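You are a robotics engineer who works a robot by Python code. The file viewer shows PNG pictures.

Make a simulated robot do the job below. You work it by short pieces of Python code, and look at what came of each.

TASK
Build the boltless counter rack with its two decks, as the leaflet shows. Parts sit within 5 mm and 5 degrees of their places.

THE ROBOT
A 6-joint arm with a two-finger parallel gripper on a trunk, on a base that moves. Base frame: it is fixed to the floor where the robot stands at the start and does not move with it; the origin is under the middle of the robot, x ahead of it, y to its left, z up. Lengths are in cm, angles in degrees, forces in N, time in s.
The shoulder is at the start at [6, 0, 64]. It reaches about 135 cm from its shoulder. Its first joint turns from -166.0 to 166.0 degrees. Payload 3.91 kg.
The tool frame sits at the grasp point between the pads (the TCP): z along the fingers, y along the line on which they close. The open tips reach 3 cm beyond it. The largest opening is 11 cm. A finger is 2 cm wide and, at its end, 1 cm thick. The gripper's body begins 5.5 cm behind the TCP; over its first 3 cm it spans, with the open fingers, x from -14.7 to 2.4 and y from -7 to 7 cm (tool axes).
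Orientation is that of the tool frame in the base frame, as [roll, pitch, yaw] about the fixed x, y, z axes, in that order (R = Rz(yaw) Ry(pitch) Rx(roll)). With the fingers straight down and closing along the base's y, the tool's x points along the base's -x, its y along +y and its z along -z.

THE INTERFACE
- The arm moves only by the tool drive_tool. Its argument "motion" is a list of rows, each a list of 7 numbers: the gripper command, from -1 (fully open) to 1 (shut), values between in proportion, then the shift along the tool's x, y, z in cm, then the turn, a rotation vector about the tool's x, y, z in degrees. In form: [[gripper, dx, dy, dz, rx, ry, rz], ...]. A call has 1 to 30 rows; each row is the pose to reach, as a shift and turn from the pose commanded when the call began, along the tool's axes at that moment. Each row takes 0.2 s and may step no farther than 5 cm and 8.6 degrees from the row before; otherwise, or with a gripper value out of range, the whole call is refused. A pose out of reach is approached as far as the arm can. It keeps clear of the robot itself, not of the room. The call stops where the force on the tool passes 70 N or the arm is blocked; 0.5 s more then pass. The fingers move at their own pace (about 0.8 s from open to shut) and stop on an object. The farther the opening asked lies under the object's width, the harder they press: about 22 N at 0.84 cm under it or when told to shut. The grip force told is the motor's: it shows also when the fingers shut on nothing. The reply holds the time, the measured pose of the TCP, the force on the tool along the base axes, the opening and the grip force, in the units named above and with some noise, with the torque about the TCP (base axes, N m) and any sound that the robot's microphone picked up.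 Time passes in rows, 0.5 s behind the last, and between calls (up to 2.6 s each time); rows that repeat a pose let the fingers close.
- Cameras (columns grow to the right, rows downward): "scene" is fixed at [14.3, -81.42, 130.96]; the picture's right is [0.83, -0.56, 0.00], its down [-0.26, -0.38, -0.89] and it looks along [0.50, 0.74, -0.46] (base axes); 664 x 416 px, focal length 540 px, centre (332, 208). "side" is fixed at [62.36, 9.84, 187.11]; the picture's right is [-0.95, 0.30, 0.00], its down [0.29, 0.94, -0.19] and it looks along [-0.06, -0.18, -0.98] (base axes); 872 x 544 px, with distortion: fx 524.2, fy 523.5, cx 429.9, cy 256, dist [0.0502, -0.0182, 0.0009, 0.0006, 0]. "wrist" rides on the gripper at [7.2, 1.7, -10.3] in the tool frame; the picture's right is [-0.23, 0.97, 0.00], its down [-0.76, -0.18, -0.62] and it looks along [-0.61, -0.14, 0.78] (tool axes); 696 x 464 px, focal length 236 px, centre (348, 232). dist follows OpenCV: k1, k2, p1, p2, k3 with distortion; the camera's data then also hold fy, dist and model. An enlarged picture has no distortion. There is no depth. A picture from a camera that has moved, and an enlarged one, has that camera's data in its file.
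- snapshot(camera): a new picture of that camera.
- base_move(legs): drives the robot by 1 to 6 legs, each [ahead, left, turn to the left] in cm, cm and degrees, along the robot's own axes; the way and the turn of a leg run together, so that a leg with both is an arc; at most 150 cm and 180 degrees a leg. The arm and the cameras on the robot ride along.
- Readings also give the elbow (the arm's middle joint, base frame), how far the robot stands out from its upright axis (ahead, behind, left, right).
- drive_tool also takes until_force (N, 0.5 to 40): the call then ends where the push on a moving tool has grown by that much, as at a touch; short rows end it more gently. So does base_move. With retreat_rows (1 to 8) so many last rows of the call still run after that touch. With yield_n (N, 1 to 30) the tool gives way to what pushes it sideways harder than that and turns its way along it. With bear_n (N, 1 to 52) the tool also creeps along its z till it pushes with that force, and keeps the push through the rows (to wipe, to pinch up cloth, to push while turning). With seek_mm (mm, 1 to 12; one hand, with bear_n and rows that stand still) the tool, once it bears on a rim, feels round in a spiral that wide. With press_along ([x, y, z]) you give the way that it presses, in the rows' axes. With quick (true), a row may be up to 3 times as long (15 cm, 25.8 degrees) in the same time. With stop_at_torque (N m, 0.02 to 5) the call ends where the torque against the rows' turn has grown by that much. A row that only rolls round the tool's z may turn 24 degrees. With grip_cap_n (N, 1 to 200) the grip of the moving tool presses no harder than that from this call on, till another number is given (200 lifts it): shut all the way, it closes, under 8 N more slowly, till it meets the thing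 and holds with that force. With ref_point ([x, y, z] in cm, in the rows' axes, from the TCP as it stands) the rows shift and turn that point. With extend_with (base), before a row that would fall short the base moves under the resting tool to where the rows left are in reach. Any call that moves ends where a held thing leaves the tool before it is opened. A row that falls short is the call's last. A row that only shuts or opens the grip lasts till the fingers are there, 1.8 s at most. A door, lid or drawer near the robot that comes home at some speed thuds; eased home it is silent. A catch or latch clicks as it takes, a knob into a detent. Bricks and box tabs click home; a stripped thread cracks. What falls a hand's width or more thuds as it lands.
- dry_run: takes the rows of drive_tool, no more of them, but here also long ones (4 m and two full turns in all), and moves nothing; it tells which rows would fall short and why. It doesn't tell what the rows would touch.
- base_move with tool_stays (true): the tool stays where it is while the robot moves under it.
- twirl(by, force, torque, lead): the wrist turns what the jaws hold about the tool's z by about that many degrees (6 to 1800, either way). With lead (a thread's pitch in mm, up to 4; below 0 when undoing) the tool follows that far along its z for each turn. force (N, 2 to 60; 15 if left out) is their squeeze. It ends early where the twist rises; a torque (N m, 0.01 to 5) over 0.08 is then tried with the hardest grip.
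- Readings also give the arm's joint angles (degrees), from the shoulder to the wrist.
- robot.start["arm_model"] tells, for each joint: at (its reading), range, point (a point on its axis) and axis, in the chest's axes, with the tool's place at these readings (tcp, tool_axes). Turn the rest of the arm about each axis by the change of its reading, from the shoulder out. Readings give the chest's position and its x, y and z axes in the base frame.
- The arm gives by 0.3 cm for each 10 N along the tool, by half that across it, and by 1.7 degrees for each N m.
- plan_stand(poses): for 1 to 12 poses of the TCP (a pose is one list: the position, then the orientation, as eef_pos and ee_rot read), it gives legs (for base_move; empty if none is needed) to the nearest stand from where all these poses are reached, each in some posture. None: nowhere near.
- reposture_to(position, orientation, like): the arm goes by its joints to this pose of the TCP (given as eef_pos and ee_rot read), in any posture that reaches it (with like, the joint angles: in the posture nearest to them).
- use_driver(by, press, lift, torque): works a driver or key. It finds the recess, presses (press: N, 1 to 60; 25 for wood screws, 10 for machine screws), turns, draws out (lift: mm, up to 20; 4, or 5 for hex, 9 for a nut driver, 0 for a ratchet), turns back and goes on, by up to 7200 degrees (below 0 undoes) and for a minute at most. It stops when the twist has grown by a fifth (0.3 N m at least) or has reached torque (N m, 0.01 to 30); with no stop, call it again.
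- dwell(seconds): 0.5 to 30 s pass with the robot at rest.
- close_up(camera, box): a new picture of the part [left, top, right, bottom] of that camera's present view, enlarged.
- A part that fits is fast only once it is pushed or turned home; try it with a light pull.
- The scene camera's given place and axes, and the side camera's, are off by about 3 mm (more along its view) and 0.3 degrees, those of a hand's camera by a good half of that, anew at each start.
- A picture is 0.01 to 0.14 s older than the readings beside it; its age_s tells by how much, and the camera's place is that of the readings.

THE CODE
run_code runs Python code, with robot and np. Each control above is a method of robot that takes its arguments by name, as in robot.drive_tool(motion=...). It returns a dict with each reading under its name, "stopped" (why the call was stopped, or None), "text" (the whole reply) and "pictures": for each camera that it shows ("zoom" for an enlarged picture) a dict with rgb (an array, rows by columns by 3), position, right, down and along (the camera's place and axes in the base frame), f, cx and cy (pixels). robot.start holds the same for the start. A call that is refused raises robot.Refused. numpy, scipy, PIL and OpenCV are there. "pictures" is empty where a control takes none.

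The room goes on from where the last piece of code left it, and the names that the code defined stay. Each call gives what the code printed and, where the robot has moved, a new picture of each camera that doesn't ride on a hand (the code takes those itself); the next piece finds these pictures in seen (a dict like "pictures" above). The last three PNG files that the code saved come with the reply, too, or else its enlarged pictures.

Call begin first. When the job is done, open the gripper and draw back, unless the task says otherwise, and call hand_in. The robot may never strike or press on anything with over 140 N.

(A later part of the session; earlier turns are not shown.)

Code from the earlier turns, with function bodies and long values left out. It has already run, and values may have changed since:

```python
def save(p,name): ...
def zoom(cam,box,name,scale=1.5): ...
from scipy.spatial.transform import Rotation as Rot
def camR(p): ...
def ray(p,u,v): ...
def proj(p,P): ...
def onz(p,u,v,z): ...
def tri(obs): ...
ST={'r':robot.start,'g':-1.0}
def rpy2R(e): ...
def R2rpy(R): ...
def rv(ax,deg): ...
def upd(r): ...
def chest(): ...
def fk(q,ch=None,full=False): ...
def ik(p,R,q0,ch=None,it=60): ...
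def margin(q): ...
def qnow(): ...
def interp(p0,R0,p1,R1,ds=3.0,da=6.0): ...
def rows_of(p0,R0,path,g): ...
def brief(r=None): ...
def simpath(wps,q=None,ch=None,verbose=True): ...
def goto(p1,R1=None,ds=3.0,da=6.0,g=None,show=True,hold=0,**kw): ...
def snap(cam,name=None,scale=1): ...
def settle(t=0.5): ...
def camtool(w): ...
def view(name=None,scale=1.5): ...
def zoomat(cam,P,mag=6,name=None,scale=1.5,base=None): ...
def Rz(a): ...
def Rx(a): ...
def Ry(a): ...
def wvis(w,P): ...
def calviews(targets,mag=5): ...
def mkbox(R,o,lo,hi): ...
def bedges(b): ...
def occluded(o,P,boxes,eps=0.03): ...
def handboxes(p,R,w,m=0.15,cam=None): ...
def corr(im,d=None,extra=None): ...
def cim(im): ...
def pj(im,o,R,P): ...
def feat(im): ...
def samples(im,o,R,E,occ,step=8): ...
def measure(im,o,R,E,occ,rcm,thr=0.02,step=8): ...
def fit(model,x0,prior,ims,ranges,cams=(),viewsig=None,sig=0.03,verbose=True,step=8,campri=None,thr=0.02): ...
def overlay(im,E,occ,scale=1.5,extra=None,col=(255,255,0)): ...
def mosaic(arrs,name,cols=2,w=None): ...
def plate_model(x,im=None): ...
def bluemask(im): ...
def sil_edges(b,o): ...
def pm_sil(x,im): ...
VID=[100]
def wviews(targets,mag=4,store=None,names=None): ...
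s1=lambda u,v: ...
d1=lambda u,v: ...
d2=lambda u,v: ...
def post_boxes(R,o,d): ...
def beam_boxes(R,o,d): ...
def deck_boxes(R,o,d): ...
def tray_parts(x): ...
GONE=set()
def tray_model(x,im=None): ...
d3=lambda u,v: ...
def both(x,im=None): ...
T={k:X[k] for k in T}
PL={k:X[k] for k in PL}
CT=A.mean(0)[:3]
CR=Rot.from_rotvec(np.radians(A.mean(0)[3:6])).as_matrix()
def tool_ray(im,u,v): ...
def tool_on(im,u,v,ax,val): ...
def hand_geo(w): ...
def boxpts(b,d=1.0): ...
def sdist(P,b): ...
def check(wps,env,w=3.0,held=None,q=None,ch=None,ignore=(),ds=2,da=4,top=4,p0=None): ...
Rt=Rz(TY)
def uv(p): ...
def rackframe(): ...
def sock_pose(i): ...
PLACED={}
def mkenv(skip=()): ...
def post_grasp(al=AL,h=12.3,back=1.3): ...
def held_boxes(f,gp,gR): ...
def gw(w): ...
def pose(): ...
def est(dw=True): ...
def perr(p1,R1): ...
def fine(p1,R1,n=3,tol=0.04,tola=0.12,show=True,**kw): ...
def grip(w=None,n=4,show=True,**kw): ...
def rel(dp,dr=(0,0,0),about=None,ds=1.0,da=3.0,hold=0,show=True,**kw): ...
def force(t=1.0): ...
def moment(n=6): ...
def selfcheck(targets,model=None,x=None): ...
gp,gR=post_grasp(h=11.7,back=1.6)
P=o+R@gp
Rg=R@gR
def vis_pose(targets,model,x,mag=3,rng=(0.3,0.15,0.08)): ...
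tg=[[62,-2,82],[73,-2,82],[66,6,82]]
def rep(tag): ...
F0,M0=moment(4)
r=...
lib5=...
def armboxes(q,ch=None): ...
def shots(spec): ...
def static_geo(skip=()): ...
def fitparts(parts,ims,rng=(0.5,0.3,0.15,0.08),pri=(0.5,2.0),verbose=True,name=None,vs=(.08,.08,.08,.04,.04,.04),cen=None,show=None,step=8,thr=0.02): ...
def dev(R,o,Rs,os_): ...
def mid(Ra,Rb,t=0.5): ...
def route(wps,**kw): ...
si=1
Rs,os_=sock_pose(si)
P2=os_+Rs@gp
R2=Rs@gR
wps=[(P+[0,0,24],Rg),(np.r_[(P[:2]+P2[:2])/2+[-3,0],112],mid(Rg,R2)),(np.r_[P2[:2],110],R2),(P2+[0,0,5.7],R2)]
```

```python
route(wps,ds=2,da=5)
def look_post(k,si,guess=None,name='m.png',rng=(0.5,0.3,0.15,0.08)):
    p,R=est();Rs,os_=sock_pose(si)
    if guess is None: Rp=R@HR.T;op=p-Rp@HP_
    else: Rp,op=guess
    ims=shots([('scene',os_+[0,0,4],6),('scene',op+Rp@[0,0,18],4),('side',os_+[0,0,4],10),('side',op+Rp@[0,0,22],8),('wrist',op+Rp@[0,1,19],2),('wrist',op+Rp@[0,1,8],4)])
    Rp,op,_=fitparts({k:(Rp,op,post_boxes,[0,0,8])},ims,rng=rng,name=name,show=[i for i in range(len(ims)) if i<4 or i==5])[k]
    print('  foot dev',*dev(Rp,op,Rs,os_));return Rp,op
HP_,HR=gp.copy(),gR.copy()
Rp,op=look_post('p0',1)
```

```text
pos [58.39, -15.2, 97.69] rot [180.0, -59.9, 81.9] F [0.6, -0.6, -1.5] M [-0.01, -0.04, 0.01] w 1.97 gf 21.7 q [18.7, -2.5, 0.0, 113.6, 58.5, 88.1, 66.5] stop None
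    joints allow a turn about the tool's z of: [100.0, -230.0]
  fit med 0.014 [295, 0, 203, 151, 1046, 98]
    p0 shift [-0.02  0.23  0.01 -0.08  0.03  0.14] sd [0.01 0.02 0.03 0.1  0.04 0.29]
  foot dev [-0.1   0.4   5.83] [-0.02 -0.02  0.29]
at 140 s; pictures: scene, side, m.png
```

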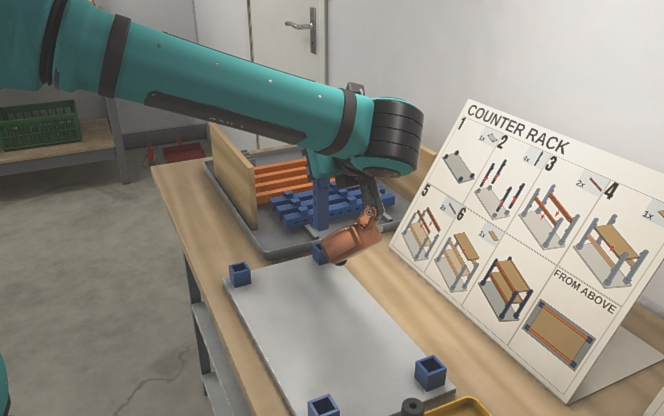

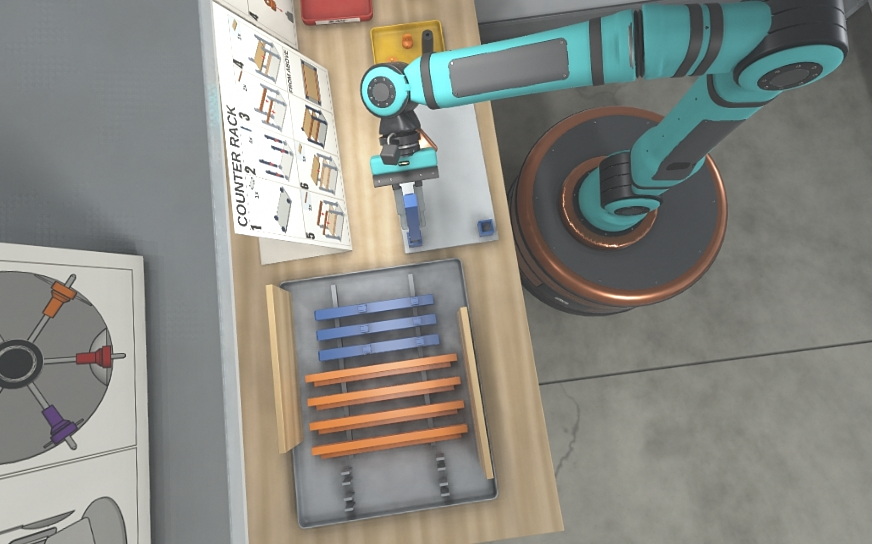

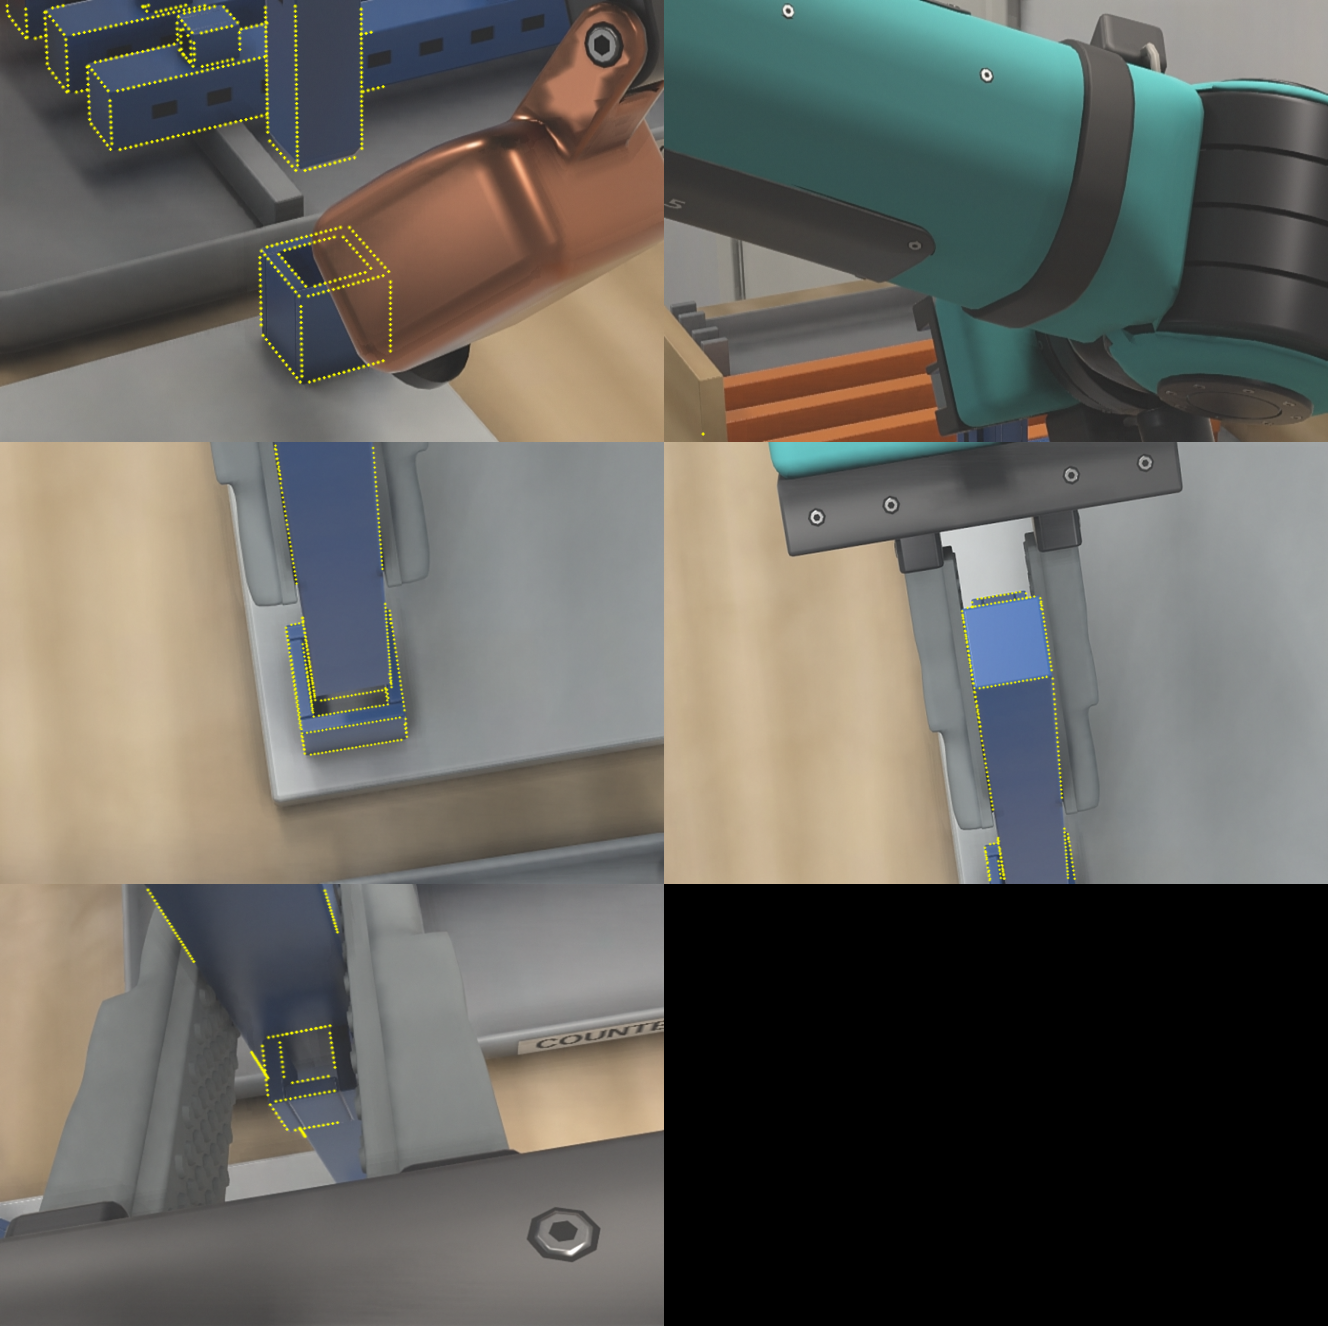

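```python
def set_hold(Rp,op):
    global HP_,HR
    p,R=pose();HR=Rp.T@R;HP_=Rp.T@(p-op)
def move_part(Rp,op,Rs,os_,rot=True,**kw):
    """move the held part from (Rp,op) to (Rs,os_)"""
    dr=np.degrees(Rot.from_matrix(Rs@Rp.T).as_rotvec()) if rot else np.zeros(3)
    return rel(os_-op,dr,about=op,**kw)
set_hold(Rp,op);print(HP_-gp,np.degrees(Rot.from_matrix(HR@gR.T).as_rotvec()))
move_part(Rp,op,Rs,os_+[0,0,3.2],rot=False,ds=0.5)
Rp,op=look_post('p0',1,rng=(0.3,0.15,0.08))
```

```text
[-0.    0.24 -0.01] [-0.08  0.03 -0.14]
pos [58.47, -15.63, 94.94] rot [179.9, -60.0, 81.9] F [0.6, 0.1, -2.5] M [0.0, 0.0, -0.01] w 1.97 gf 21.9 q [19.0, -1.4, 0.0, 115.4, 58.5, 86.8, 63.9] stop None
    joints allow a turn about the tool's z of: [100.0, -230.0]
  fit med 0.014 [318, 0, 210, 174, 1068, 112]
    p0 shift [ 0.1   0.03  0.16 -0.19 -0.12  0.2 ] sd [0.01 0.01 0.02 0.07 0.04 0.28]
  foot dev [ 0.1  -0.09  3.18] [-0.29  0.01  0.48]
at 142 s; pictures: scene, side, m.png
```

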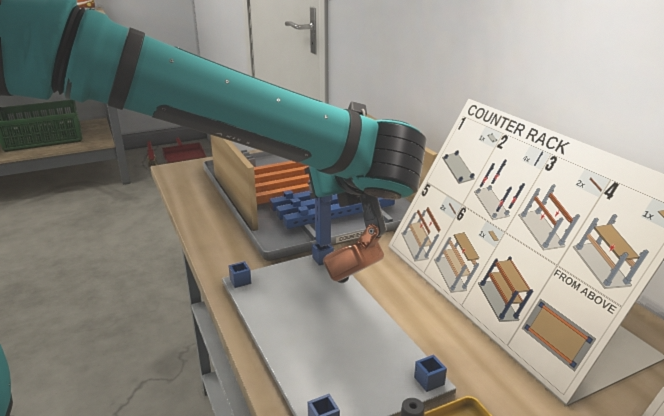

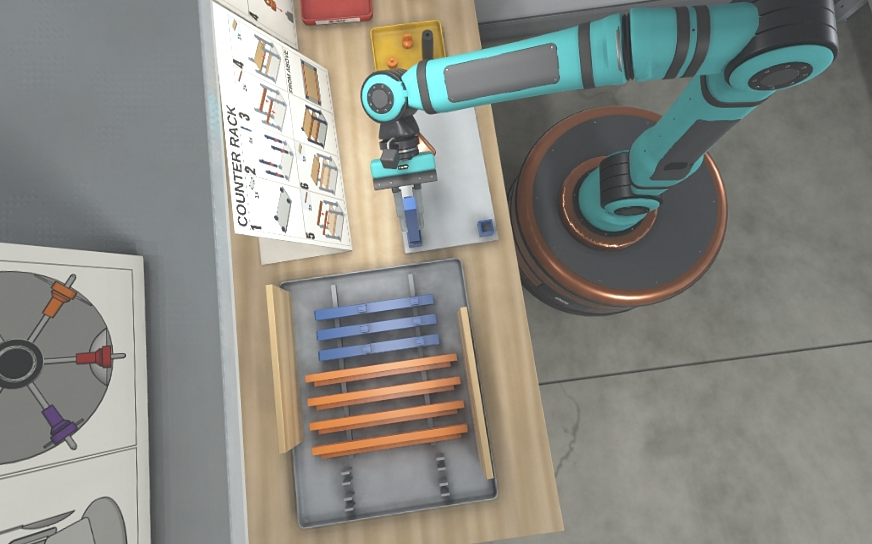

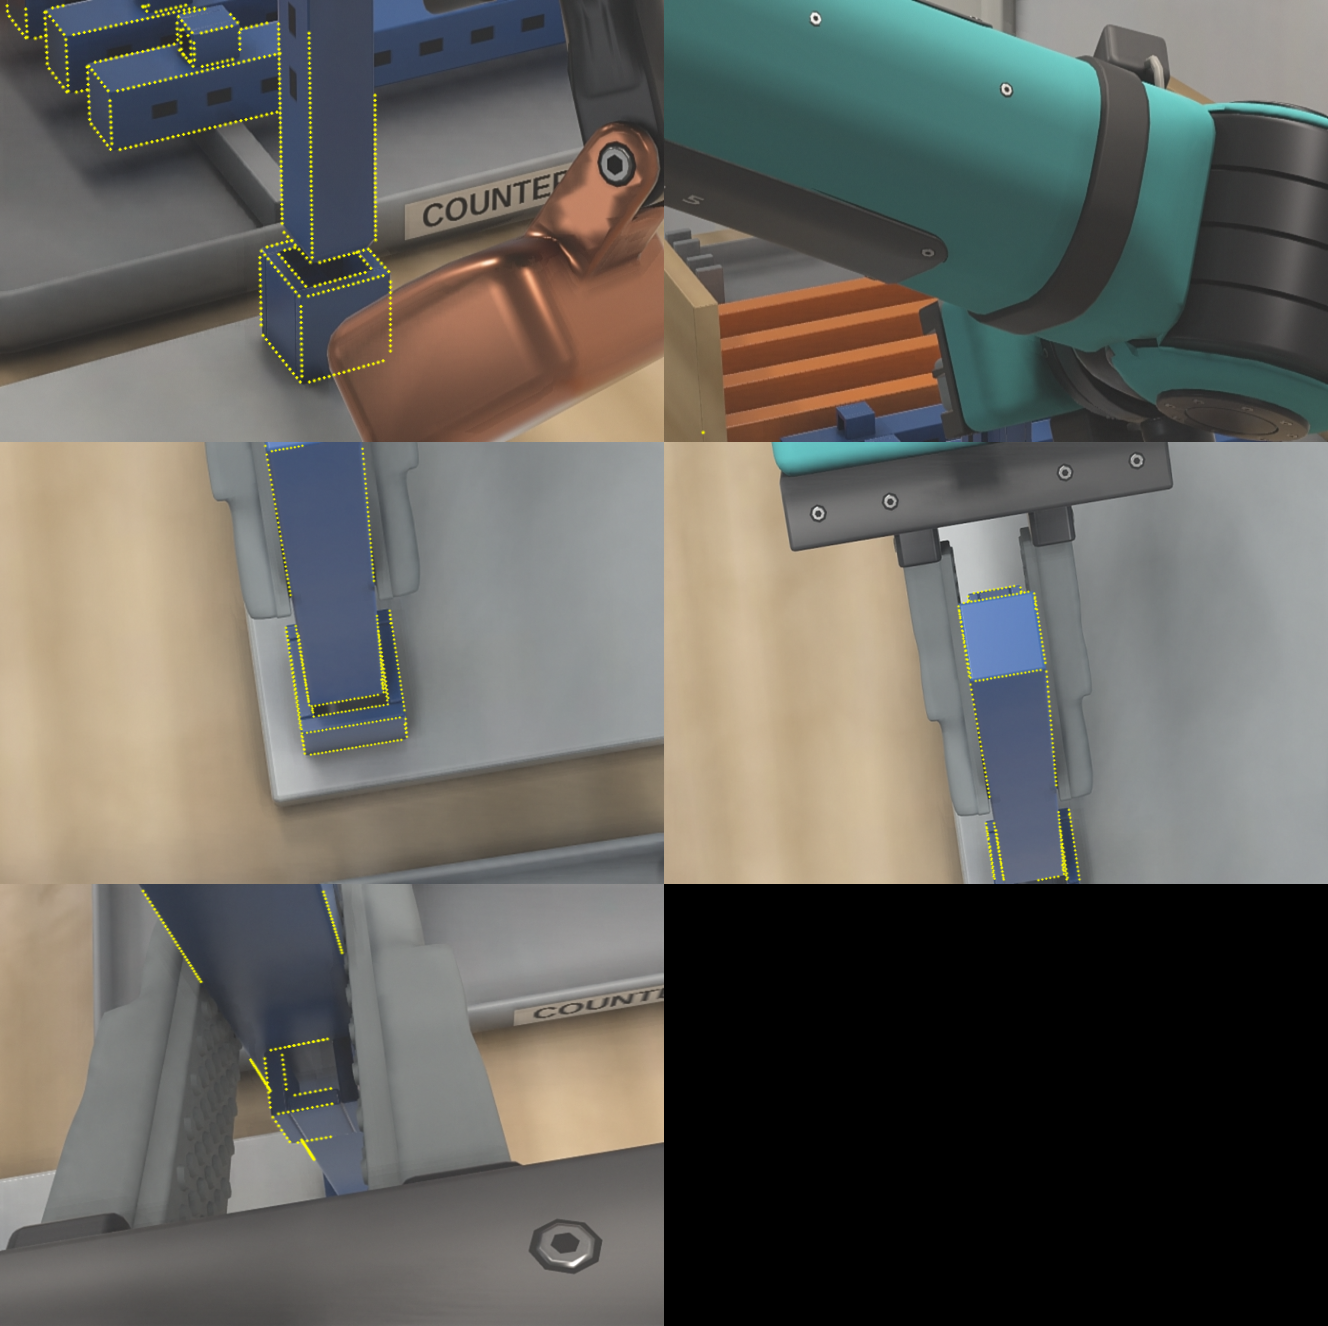

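```python
set_hold(Rp,op)
d=os_-op
rel([d[0]*0.8,d[1]*0.8,-0.25],ds=0.3,until_force=6)
r=rel([0,0,-1.5],ds=0.2,until_force=6)
print(moment(2))
Rp,op=look_post('p0',1,rng=(0.3,0.15,0.08))
```

```text
pos [58.49, -15.46, 94.82] rot [179.9, -60.1, 81.8] F [0.4, 0.1, -1.1] M [-0.03, -0.05, -0.01] w 1.97 gf 21.8 q [18.9, -1.4, 0.0, 115.6, 58.5, 86.7, 63.8] stop None
    joints allow a turn about the tool's z of: [100.0, -230.0]
pos [58.34, -15.45, 93.14] rot [179.9, -60.1, 81.8] F [0.2, -0.5, -1.5] M [-0.05, 0.04, 0.02] w 1.97 gf 21.6 q [18.9, -0.9, 0.0, 116.7, 58.6, 85.8, 62.3] stop None
    joints allow a turn about the tool's z of: [110.0, -230.0]
(array([-0.18, -0.15, -1.33]), array([-0.06, -0.02,  0.01]))
  fit med 0.014 [216, 1, 205, 190, 978, 125]
    p0 shift [-0.04  0.08 -0.06  0.13  0.06 -0.1 ] sd [0.01 0.02 0.03 0.1  0.04 0.29]
  foot dev [0.06 0.05 1.41] [-0.19 -0.05  0.45]
at 147 s; pictures: scene, side, m.png
```

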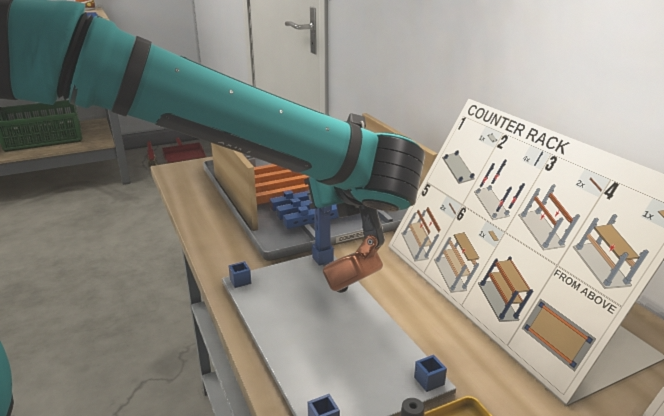

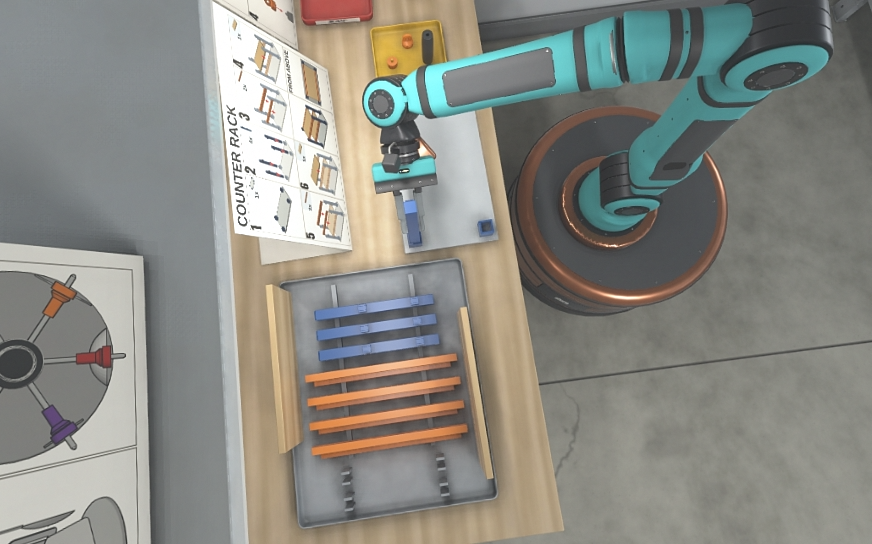

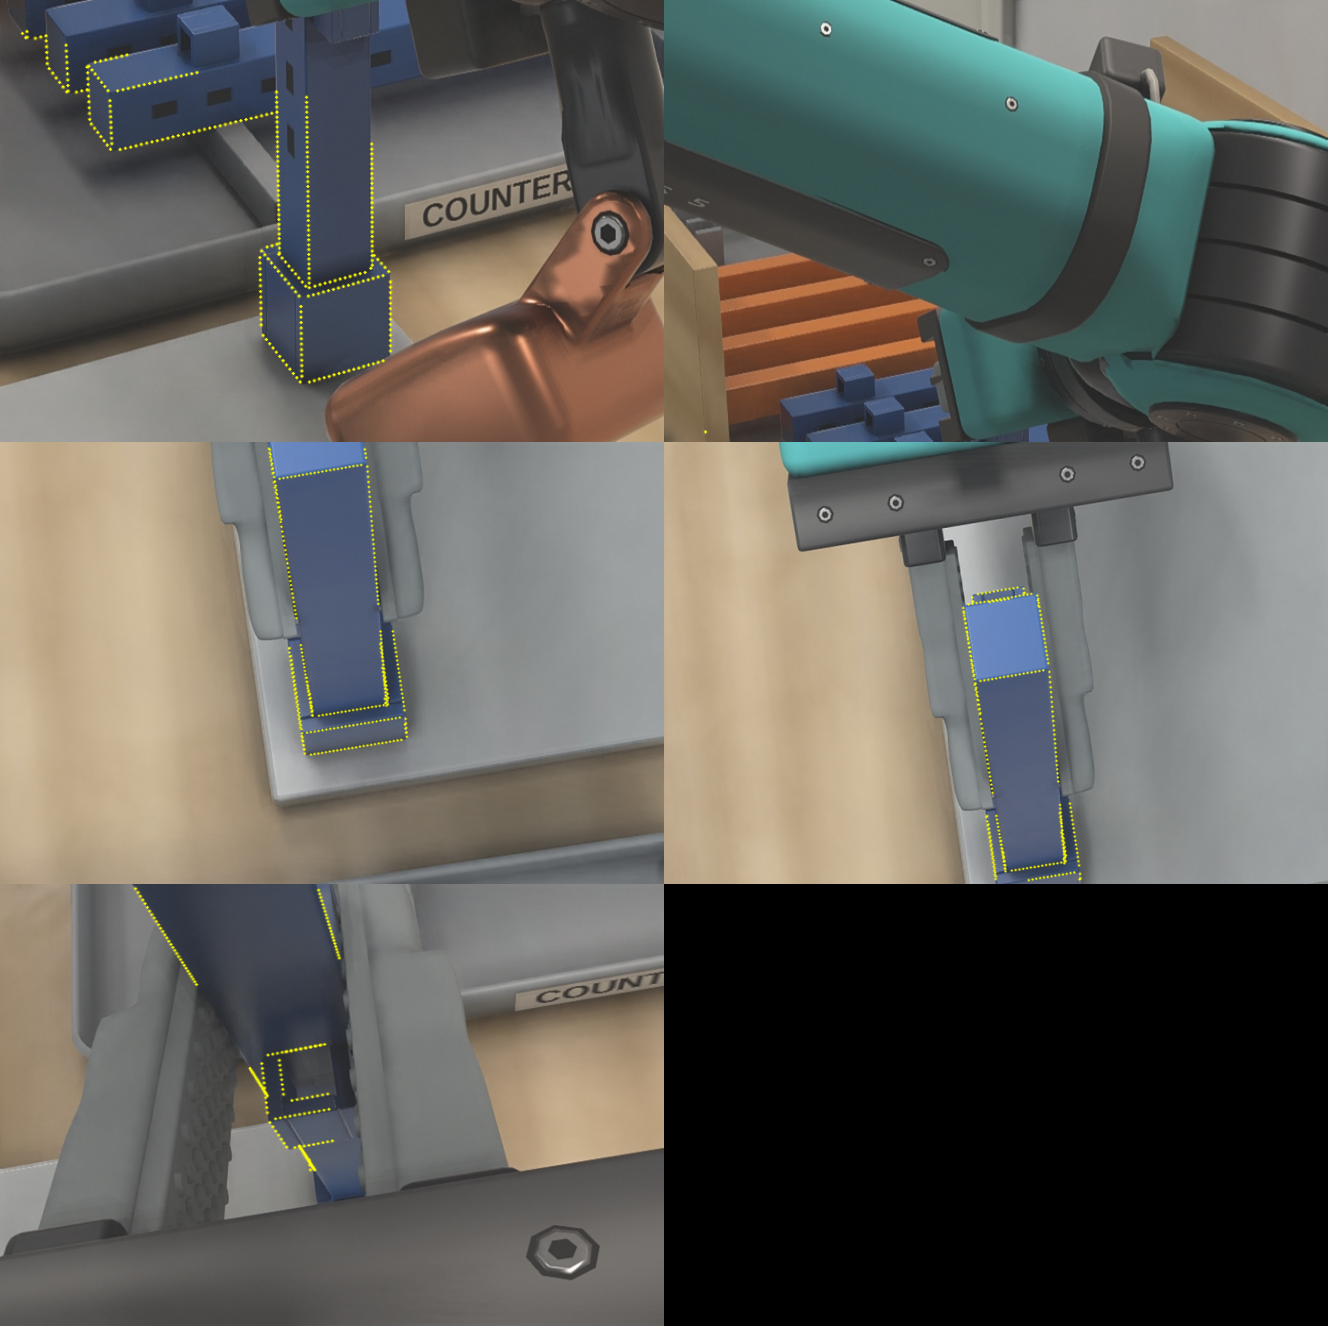

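```python
set_hold(Rp,op)
r=rel([0,0,-2.0],ds=0.15,until_force=8)
print(moment(2))
Rp,op=look_post('p0',1,rng=(0.3,0.15,0.08))
```

```text
pos [58.35, -15.5, 91.4] rot [180.0, -60.3, 82.0] F [-0.2, -0.2, 1.3] M [-0.04, 0.0, -0.05] w 1.97 gf 22.1 q [19.0, -0.2, 0.0, 118.0, 58.9, 84.9, 60.5] stop stopped in row 14: the force on the tool changed by as much as was asked; the commanded pose now lies on the row's line, as far along as the tool got
    joints allow a turn about the tool's z of: [110.0, -230.0] | stopped in row 14: the force on the tool changed by as much as was asked; the commanded pose now lies on the row's line, as far along as the tool got
(array([ 0.27, -0.24,  0.97]), array([ 0.01,  0.01, -0.02]))
  fit med 0.016 [124, 48, 210, 206, 922, 125]
    p0 shift [ 0.05 -0.01 -0.07 -0.36 -0.01 -0.18] sd [0.01 0.03 0.02 0.11 0.04 0.29]
  foot dev [ 0.   -0.02 -0.28] [-0.24 -0.04  0.26]
at 153 s; pictures: scene, side, m.png
```

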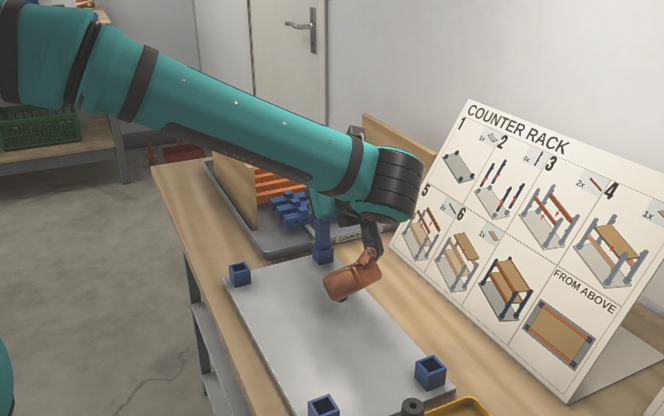

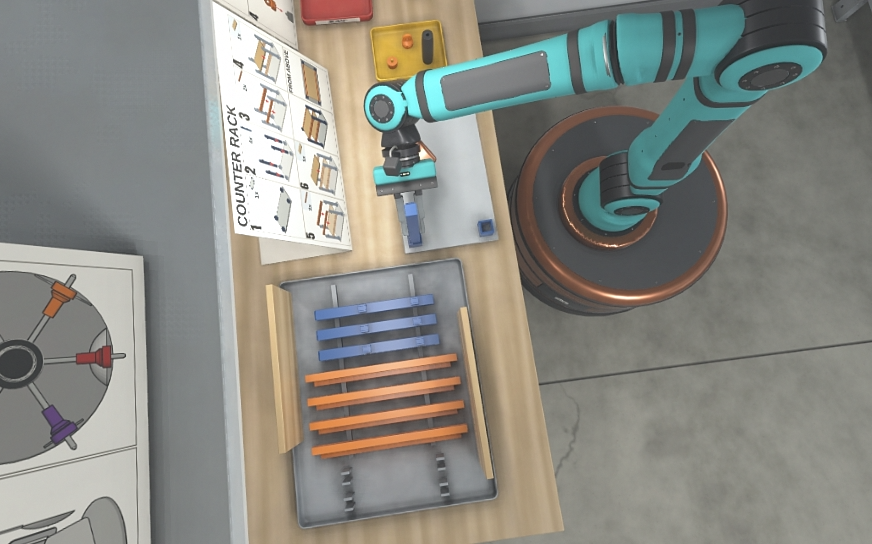

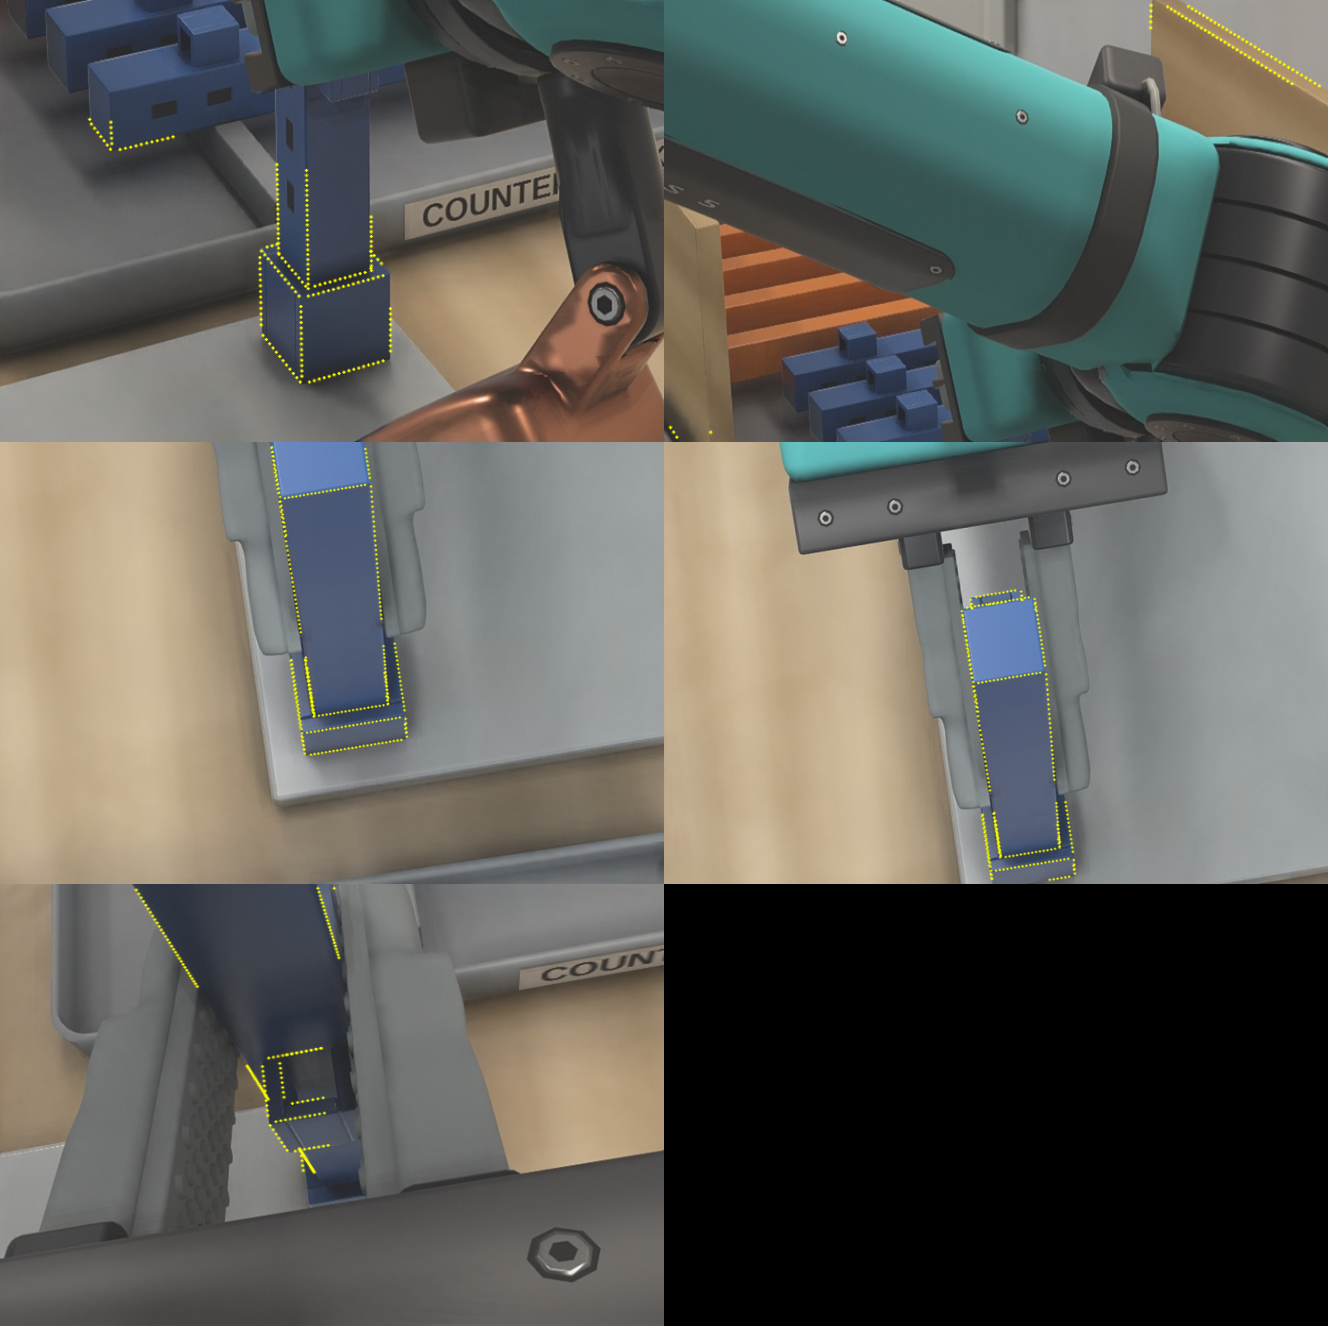

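```python
set_hold(Rp,op)
r=rel([0,0,-0.8],ds=0.1,until_force=18);print(moment(2),est()[0])
r=rel([0,0,0.35],ds=0.1);print(moment(2),est()[0])
r=rel([0,0,0.35],ds=0.1,until_force=4);print(moment(2),est()[0])
Rp,op=look_post('p0',1,rng=(0.3,0.15,0.08),name=None)
snap('wrist','w.png');
```

```text
pos [58.43, -15.51, 91.18] rot [179.9, -60.6, 82.0] F [-0.8, -1.0, 16.0] M [0.19, 0.02, 0.05] w 1.98 gf 21.9 q [19.0, 0.1, 0.0, 118.1, 59.2, 85.0, 60.1] stop None
    joints allow a turn about the tool's z of: [110.0, -230.0]
(array([ 0.1 , -1.04, 15.99]), array([0.2 , 0.02, 0.  ])) [ 58.47 -15.52  91.2 ]
pos [58.42, -15.49, 91.17] rot [179.8, -60.6, 82.0] F [0.5, 0.0, 8.5] M [0.17, -0.07, 0.03] w 1.97 gf 21.6 q [19.0, 0.0, 0.0, 118.2, 59.2, 84.9, 60.1] stop None
    joints allow a turn about the tool's z of: [110.0, -230.0]
(array([-0.37, -0.44,  5.39]), array([0.06, 0.04, 0.01])) [ 58.4  -15.33  91.32]
pos [58.38, -15.36, 91.29] rot [179.9, -60.2, 81.8] F [0.4, -0.3, -1.4] M [-0.01, 0.08, -0.02] w 1.97 gf 22.3 q [18.9, -0.1, 0.0, 118.1, 58.9, 84.7, 60.5] stop None
    joints allow a turn about the tool's z of: [110.0, -230.0]
(array([-0.07,  0.09, -1.5 ]), array([ 0.01, -0.04, -0.04])) [ 58.45 -15.47  91.44]
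  fit med 0.016 [120, 48, 206, 208, 949, 133]
    p0 shift [-0.09  0.02  0.23 -0.29  0.06  0.07] sd [0.01 0.03 0.02 0.11 0.04 0.28]
  foot dev [ 0.06 -0.03 -0.15] [-0.56 -0.07  0.3 ]
at 162 s; pictures: scene, side, w.png
```

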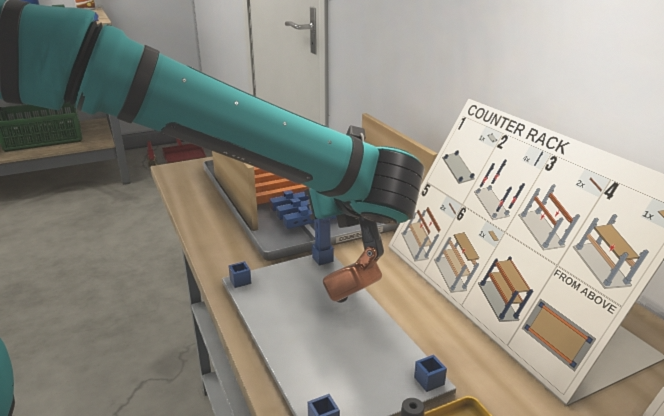

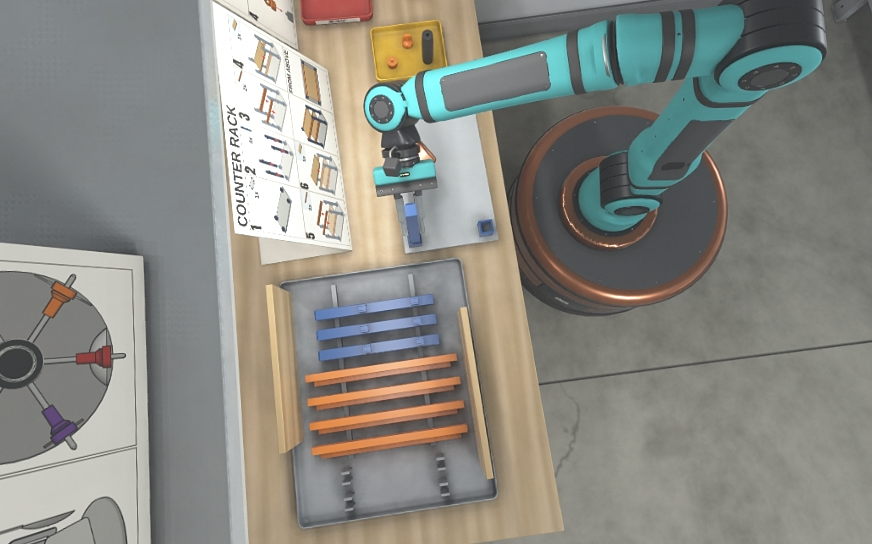

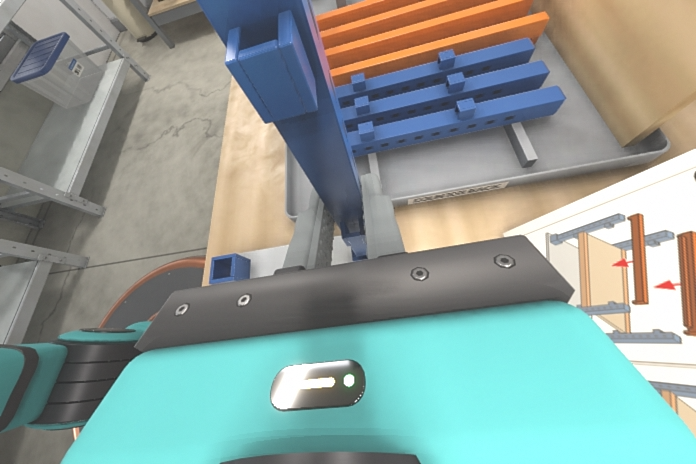

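```python
r=rel([0,0,-0.6],ds=0.1,until_force=5)
grip(3.0,3,show=False);grip(5.0,3)
p,R=est()
PLACED['p0']=(Rs,os_-[0,0,0.28],post_boxes)
wps=[(p-R[:,2]*1.5,R),(p-R[:,2]*1.5+[0,0,19],R)]
check(wps,mkenv(),w=5)
route(wps,ds=1.5,until_force=8)
Rp,op=look_post('p0',1,guess=PLACED['p0'][:2],rng=(0.3,0.15,0.08))
PLACED['p0']=(Rp,op,post_boxes)
```

```text
pos [58.35, -15.54, 91.2] rot [180.0, -60.3, 81.9] F [-0.6, 1.2, 1.3] M [0.1, -0.01, -0.01] w 1.97 gf 21.8 q [19.0, -0.1, 0.0, 118.2, 59.1, 84.8, 60.3] stop stopped in row 6: the force on the tool changed by as much as was asked; the commanded pose now lies on the row's line, as far along as the tool got
    joints allow a turn about the tool's z of: [110.0, -230.0] | stopped in row 6: the force on the tool changed by as much as was asked; the commanded pose now lies on the row's line, as far along as the tool got
pos [58.37, -15.52, 91.16] rot [-179.8, -60.4, 81.7] F [-0.9, 0.0, 0.9] M [0.0, 0.02, 0.01] w 4.95 gf 0.0 q [19.0, 0.0, 0.0, 118.2, 59.1, 84.8, 60.3] stop None
    mean force: [0.04, -0.46, -0.06] | joints allow a turn about the tool's z of: [110.0, -230.0]
  [ 58.3 -16.6  91.9] q [ 20   0 117  59  86  61] mg 29 st 1.2 [(1.42, 'p0.0', 'tip-1'), (1.71, 'p0.2', 'tip-1'), (2.39, 'plate', 'copper'), (3.36, 'table', 'copper')]
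  [ 58.3 -16.6 110.9] q [ 20  -4 101  59  97  78] mg 18 st 1.9 [(1.42, 'p0.0', 'tip-1'), (1.7, 'p0.1', 'tip-1'), (2.43, 'p0.2', 'tip-1'), (4.29, 'plate', 'copper')]
pos [58.41, -16.61, 110.87] rot [-179.8, -60.4, 81.7] F [0.0, 0.0, 1.0] M [0.03, -0.01, 0.02] w 4.95 gf 0.1 q [20.0, -4.0, 0.0, 101.1, 59.0, 96.6, 77.9] stop None
    joints allow a turn about the tool's z of: [90.0, -250.0]
  fit med 0.018 [438, 940, 205, 202, 518, 67]
    p0 shift [0.05 0.06 0.01 0.3  0.02 0.08] sd [0.01 0.03 0.02 0.13 0.05 0.33]
  foot dev [ 0.05  0.1  -0.27] [0.3  0.01 0.08]
at 176 s; pictures: scene, side, m.png
```

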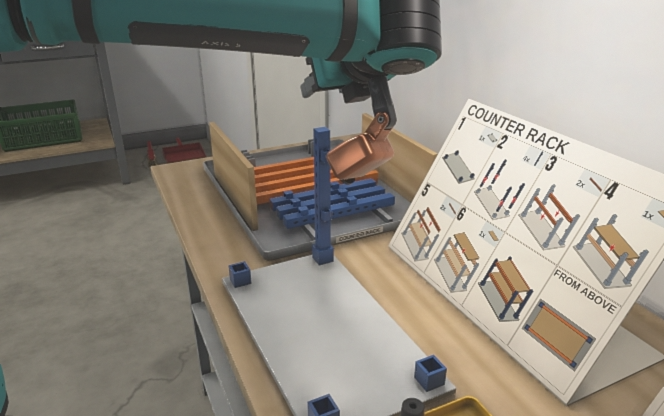

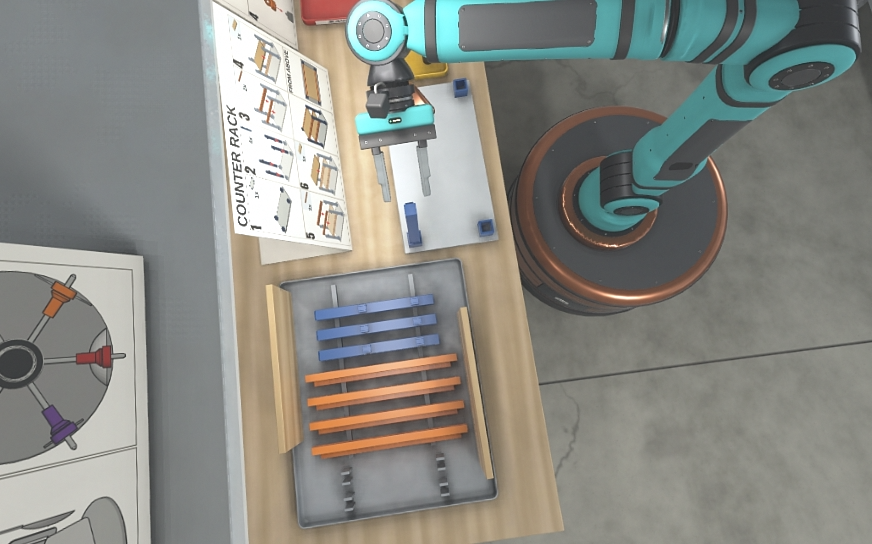

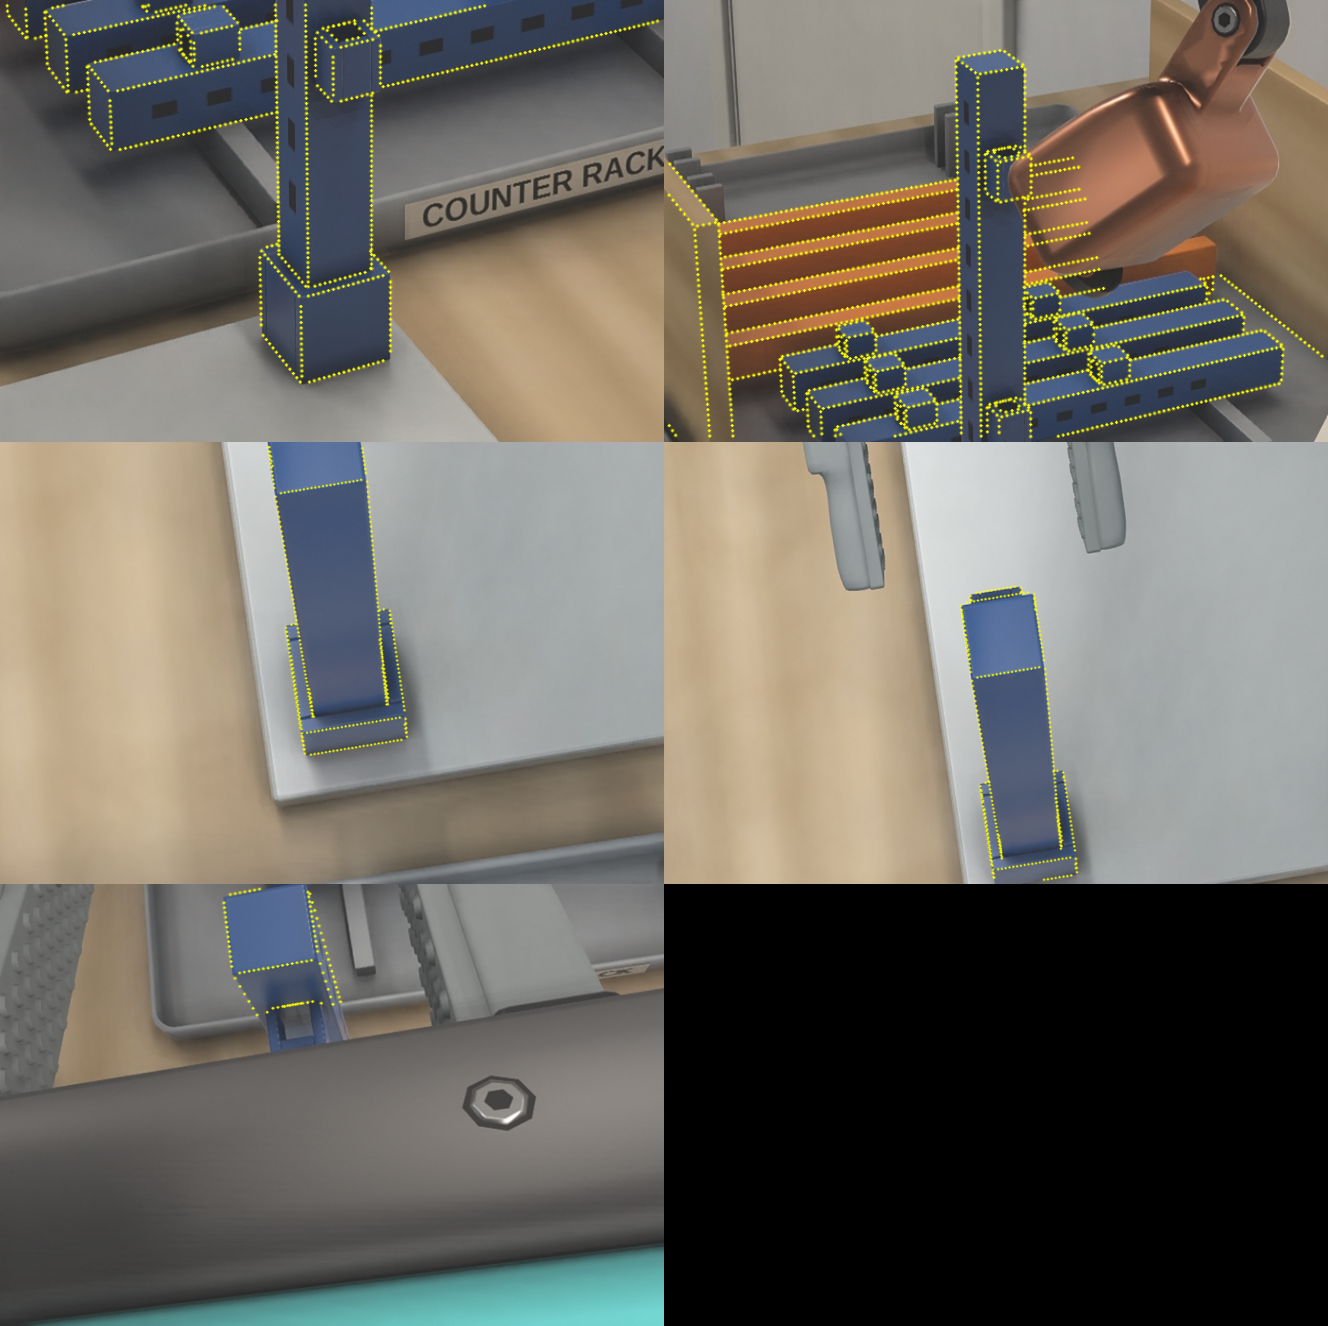

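```python
def plan_post(k,si,doit=False):
    R,o,f=tray_parts(T)[k];P=o+R@gp;Rg=R@gR;Rs,os_=sock_pose(si);P2=os_+Rs@gp;R2=Rs@gR
    p,Rn=pose()
    a=[(np.r_[p[:2],117],Rn),(np.r_[P[:2]+[-4,0],114],mid(Rn,Rg,0.7)),(P+[0,0,18],Rg),(P+[0,0,4.6],Rg)]
    b=[(P+[0,0,26],Rg),(np.r_[P[:2]+[-6,0],117],mid(Rg,R2,0.4)),(np.r_[(P[:2]+P2[:2])/2+[-3,0],120],mid(Rg,R2,0.75)),(np.r_[P2[:2],119.5],R2),(P2+[0,0,5.2],R2)]
    env=mkenv(skip=(k,))
    q,p0=check(a+[(P,Rg)],env,w=2.7)
    check(b,env,w=2,held=held_boxes(post_boxes,gp,gR),q=q,p0=p0)
    return dict(k=k,si=si,a=a,b=b,P=P,Rg=Rg,Rs=Rs,os=os_)
J=plan_post('p1',2)
```

```text
[ 58.6 -16.5 117. ] q [ 20  -4  94  60 100  83] mg 15 st 1.7 [(6.72, 'p0.0', 'tip-1'), (9.77, 'p0.1', 'tip-1'), (17.73, 'p0.2', 'copper'), (19.64, 'leaf', 'copper')]
  [ 66.3  -2.5 114. ] q [-9  0 84  8 82 43] mg 16 st 2.6 [(9.31, 'p0.0', 'tip-1'), (12.88, 'p0.1', 'tip-1'), (16.52, 'leaf', 'copper'), (20.35, 'wall', 'copper')]
  [ 70.3  -2.5 100.3] q [-14  -1 101 -15  53  30] mg 36 st 3.4 [(7.3, 'p0.0', 'body'), (9.96, 'p0.1', 'body'), (11.85, 'd0.0', 'cam'), (14.3, 'p2.2', 'tip1')]
  [70.3 -2.5 86.9] q [-14   2 112 -19  39  35] mg 35 st 1.9 [(1.65, 'p2.2', 'tip1'), (1.93, 'd0.0', 'cam'), (2.07, 'p2.0', 'tip1'), (4.69, 'p0.0', 'arm50')]
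  [70.3 -2.5 82.3] q [-14   4 116 -21  35  38] mg 31 st 1.5 [(0.1, 'p2.0', 'fin1'), (0.7, 'trayfloor', 'tip-1'), (0.9, 'table', 'tip-1'), (0.91, 'p2.2', 'fin1')]
  [ 70.3  -2.5 108.3] q [-14  -1  93 -13  61  27] mg 33 st 2.2 [(1.0, 'p2.0', 'tip1'), (1.1, 'd0.0', 'cam'), (1.29, 'p2.2', 'tip1'), (2.28, 'p2.1', 'held')]
  [ 64.3  -2.5 117. ] q [-18   5  76 -20 101 -10] mg 14 st 3.3 [(11.06, 'p0.0', 'held'), (13.47, 'leaf', 'held'), (14.18, 'p0.1', 'held'), (15.23, 'd1.0', 'held')]
  [ 59.3 -23.3 120. ] q [ -5   1  82 -42 107 -61] mg 6 st 4.6 [(7.04, 'p0.0', 'held'), (9.11, 'p0.1', 'held'), (18.05, 'leaf', 'held'), (18.65, 'p0.2', 'held')]
  [ 54.3 -44.2 119.5] q [ 12  -5  93 -60  88 -93] mg 9 st 3.4 [(8.79, 'p0.0', 'copper'), (10.9, 'p0.1', 'held'), (19.95, 'p0.2', 'held'), (20.4, 'leaf', 'copper')]
  [ 54.3 -44.2  97.1] q [ 12  -3 114 -63  76 -72] mg 28 st 2.1 [(2.75, 'sock2', 'held'), (5.3, 'p0.1', 'arm51'), (5.4, 'p0.0', 'arm51'), (5.5, 'plate', 'held')]
at 176 s; pictures: none, as the robot has not moved
```

```python
def pick_post(J):
    global HP_,HR
    ST['g']=gw(2.75)
    r=route(J['a'],ds=2.5,da=6)
    assert not r['stopped']
    P,Rg=J['P'],J['Rg'];tg=[P+[-7,2,0],P+[3,2,0],P+[-3,8,0]]
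    pv,Rv=vis_pose(tg,tray_model,T);print('above',pv-P,np.degrees(Rot.from_matrix(Rv@Rg.T).as_rotvec()))
    d=P-pv;rel([d[0],d[1],-1.2],show=False,ds=0.6,until_force=6)
    pv,Rv=vis_pose(tg,tray_model,T);print('above',pv-P,np.degrees(Rot.from_matrix(Rv@Rg.T).as_rotvec()))
    r=rel(P-pv,ds=0.5,until_force=6,show=False);assert not r['stopped']
    pv,Rv=vis_pose(tg,tray_model,T);print('at',pv-P,np.degrees(Rot.from_matrix(Rv@Rg.T).as_rotvec()))
    r=grip(None,5);assert 1.85<r['gripper_width']<2.1
    GONE.add(J['k']);HP_,HR=gp+[0,0.15,0],gR.copy()
    r=rel([0,0,4],ds=0.7,until_force=8);assert not r['stopped']
    print('load',force())
pick_post(J)
r=route(J['b'],ds=2,da=5)
Rp,op=look_post('p1',2)
z=zoomat('scene',op,9,'z1.png')
```

```text
pos [70.3, -2.48, 87.01] rot [-179.6, 30.0, 170.9] F [0.3, 0.9, 0.5] M [-0.02, 0.01, -0.01] w 2.76 gf 0.1 q [-14.4, 1.6, 0.0, 112.5, -18.9, 39.4, 35.5] stop None
    joints allow a turn about the tool's z of: [130.0, -200.0]
above [0.08 0.14 4.69] [-0.31 -0.05  0.02]
above [ 0.01 -0.08  3.4 ] [-0.28 -0.06 -0.01]
at [ 0.02 -0.02 -0.06] [-0.32  0.03 -0.05]
pos [70.28, -2.69, 82.31] rot [-179.7, 30.1, 170.9] F [0.6, 1.0, -0.4] M [-0.01, 0.0, 0.03] w 1.96 gf 22.2 q [-14.2, 3.2, 0.0, 115.9, -21.1, 34.7, 38.0] stop None
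    mean force: [0.1, 0.11, -0.09] | joints allow a turn about the tool's z of: [130.0, -210.0]
pos [70.36, -2.56, 86.29] rot [-179.7, 30.1, 171.0] F [-0.6, 0.0, -1.6] M [0.01, 0.01, 0.02] w 1.96 gf 22.1 q [-14.2, 1.8, 0.0, 113.1, -19.0, 38.8, 35.5] stop None
    joints allow a turn about the tool's z of: [130.0, -200.0]
load [ 0.12 -0.13 -1.64]
pos [54.21, -44.24, 96.92] rot [179.8, -59.9, -98.1] F [0.4, 0.4, -2.9] M [0.01, 0.0, 0.0] w 1.96 gf 21.6 q [12.2, -3.0, 0.0, 114.8, -62.9, 75.9, -72.7] stop None
    joints allow a turn about the tool's z of: [240.0, -100.0]
  fit med 0.011 [237, 152, 0, 172, 253, 121]
    p1 shift [ 0.09 -0.04  0.04 -0.   -0.06  0.39] sd [0.01 0.02 0.02 0.08 0.06 0.26]
  foot dev [ 0.04 -0.17  5.13] [0.01 0.08 0.45]
at 210 s; pictures: scene, side, m.png, z1.png
```

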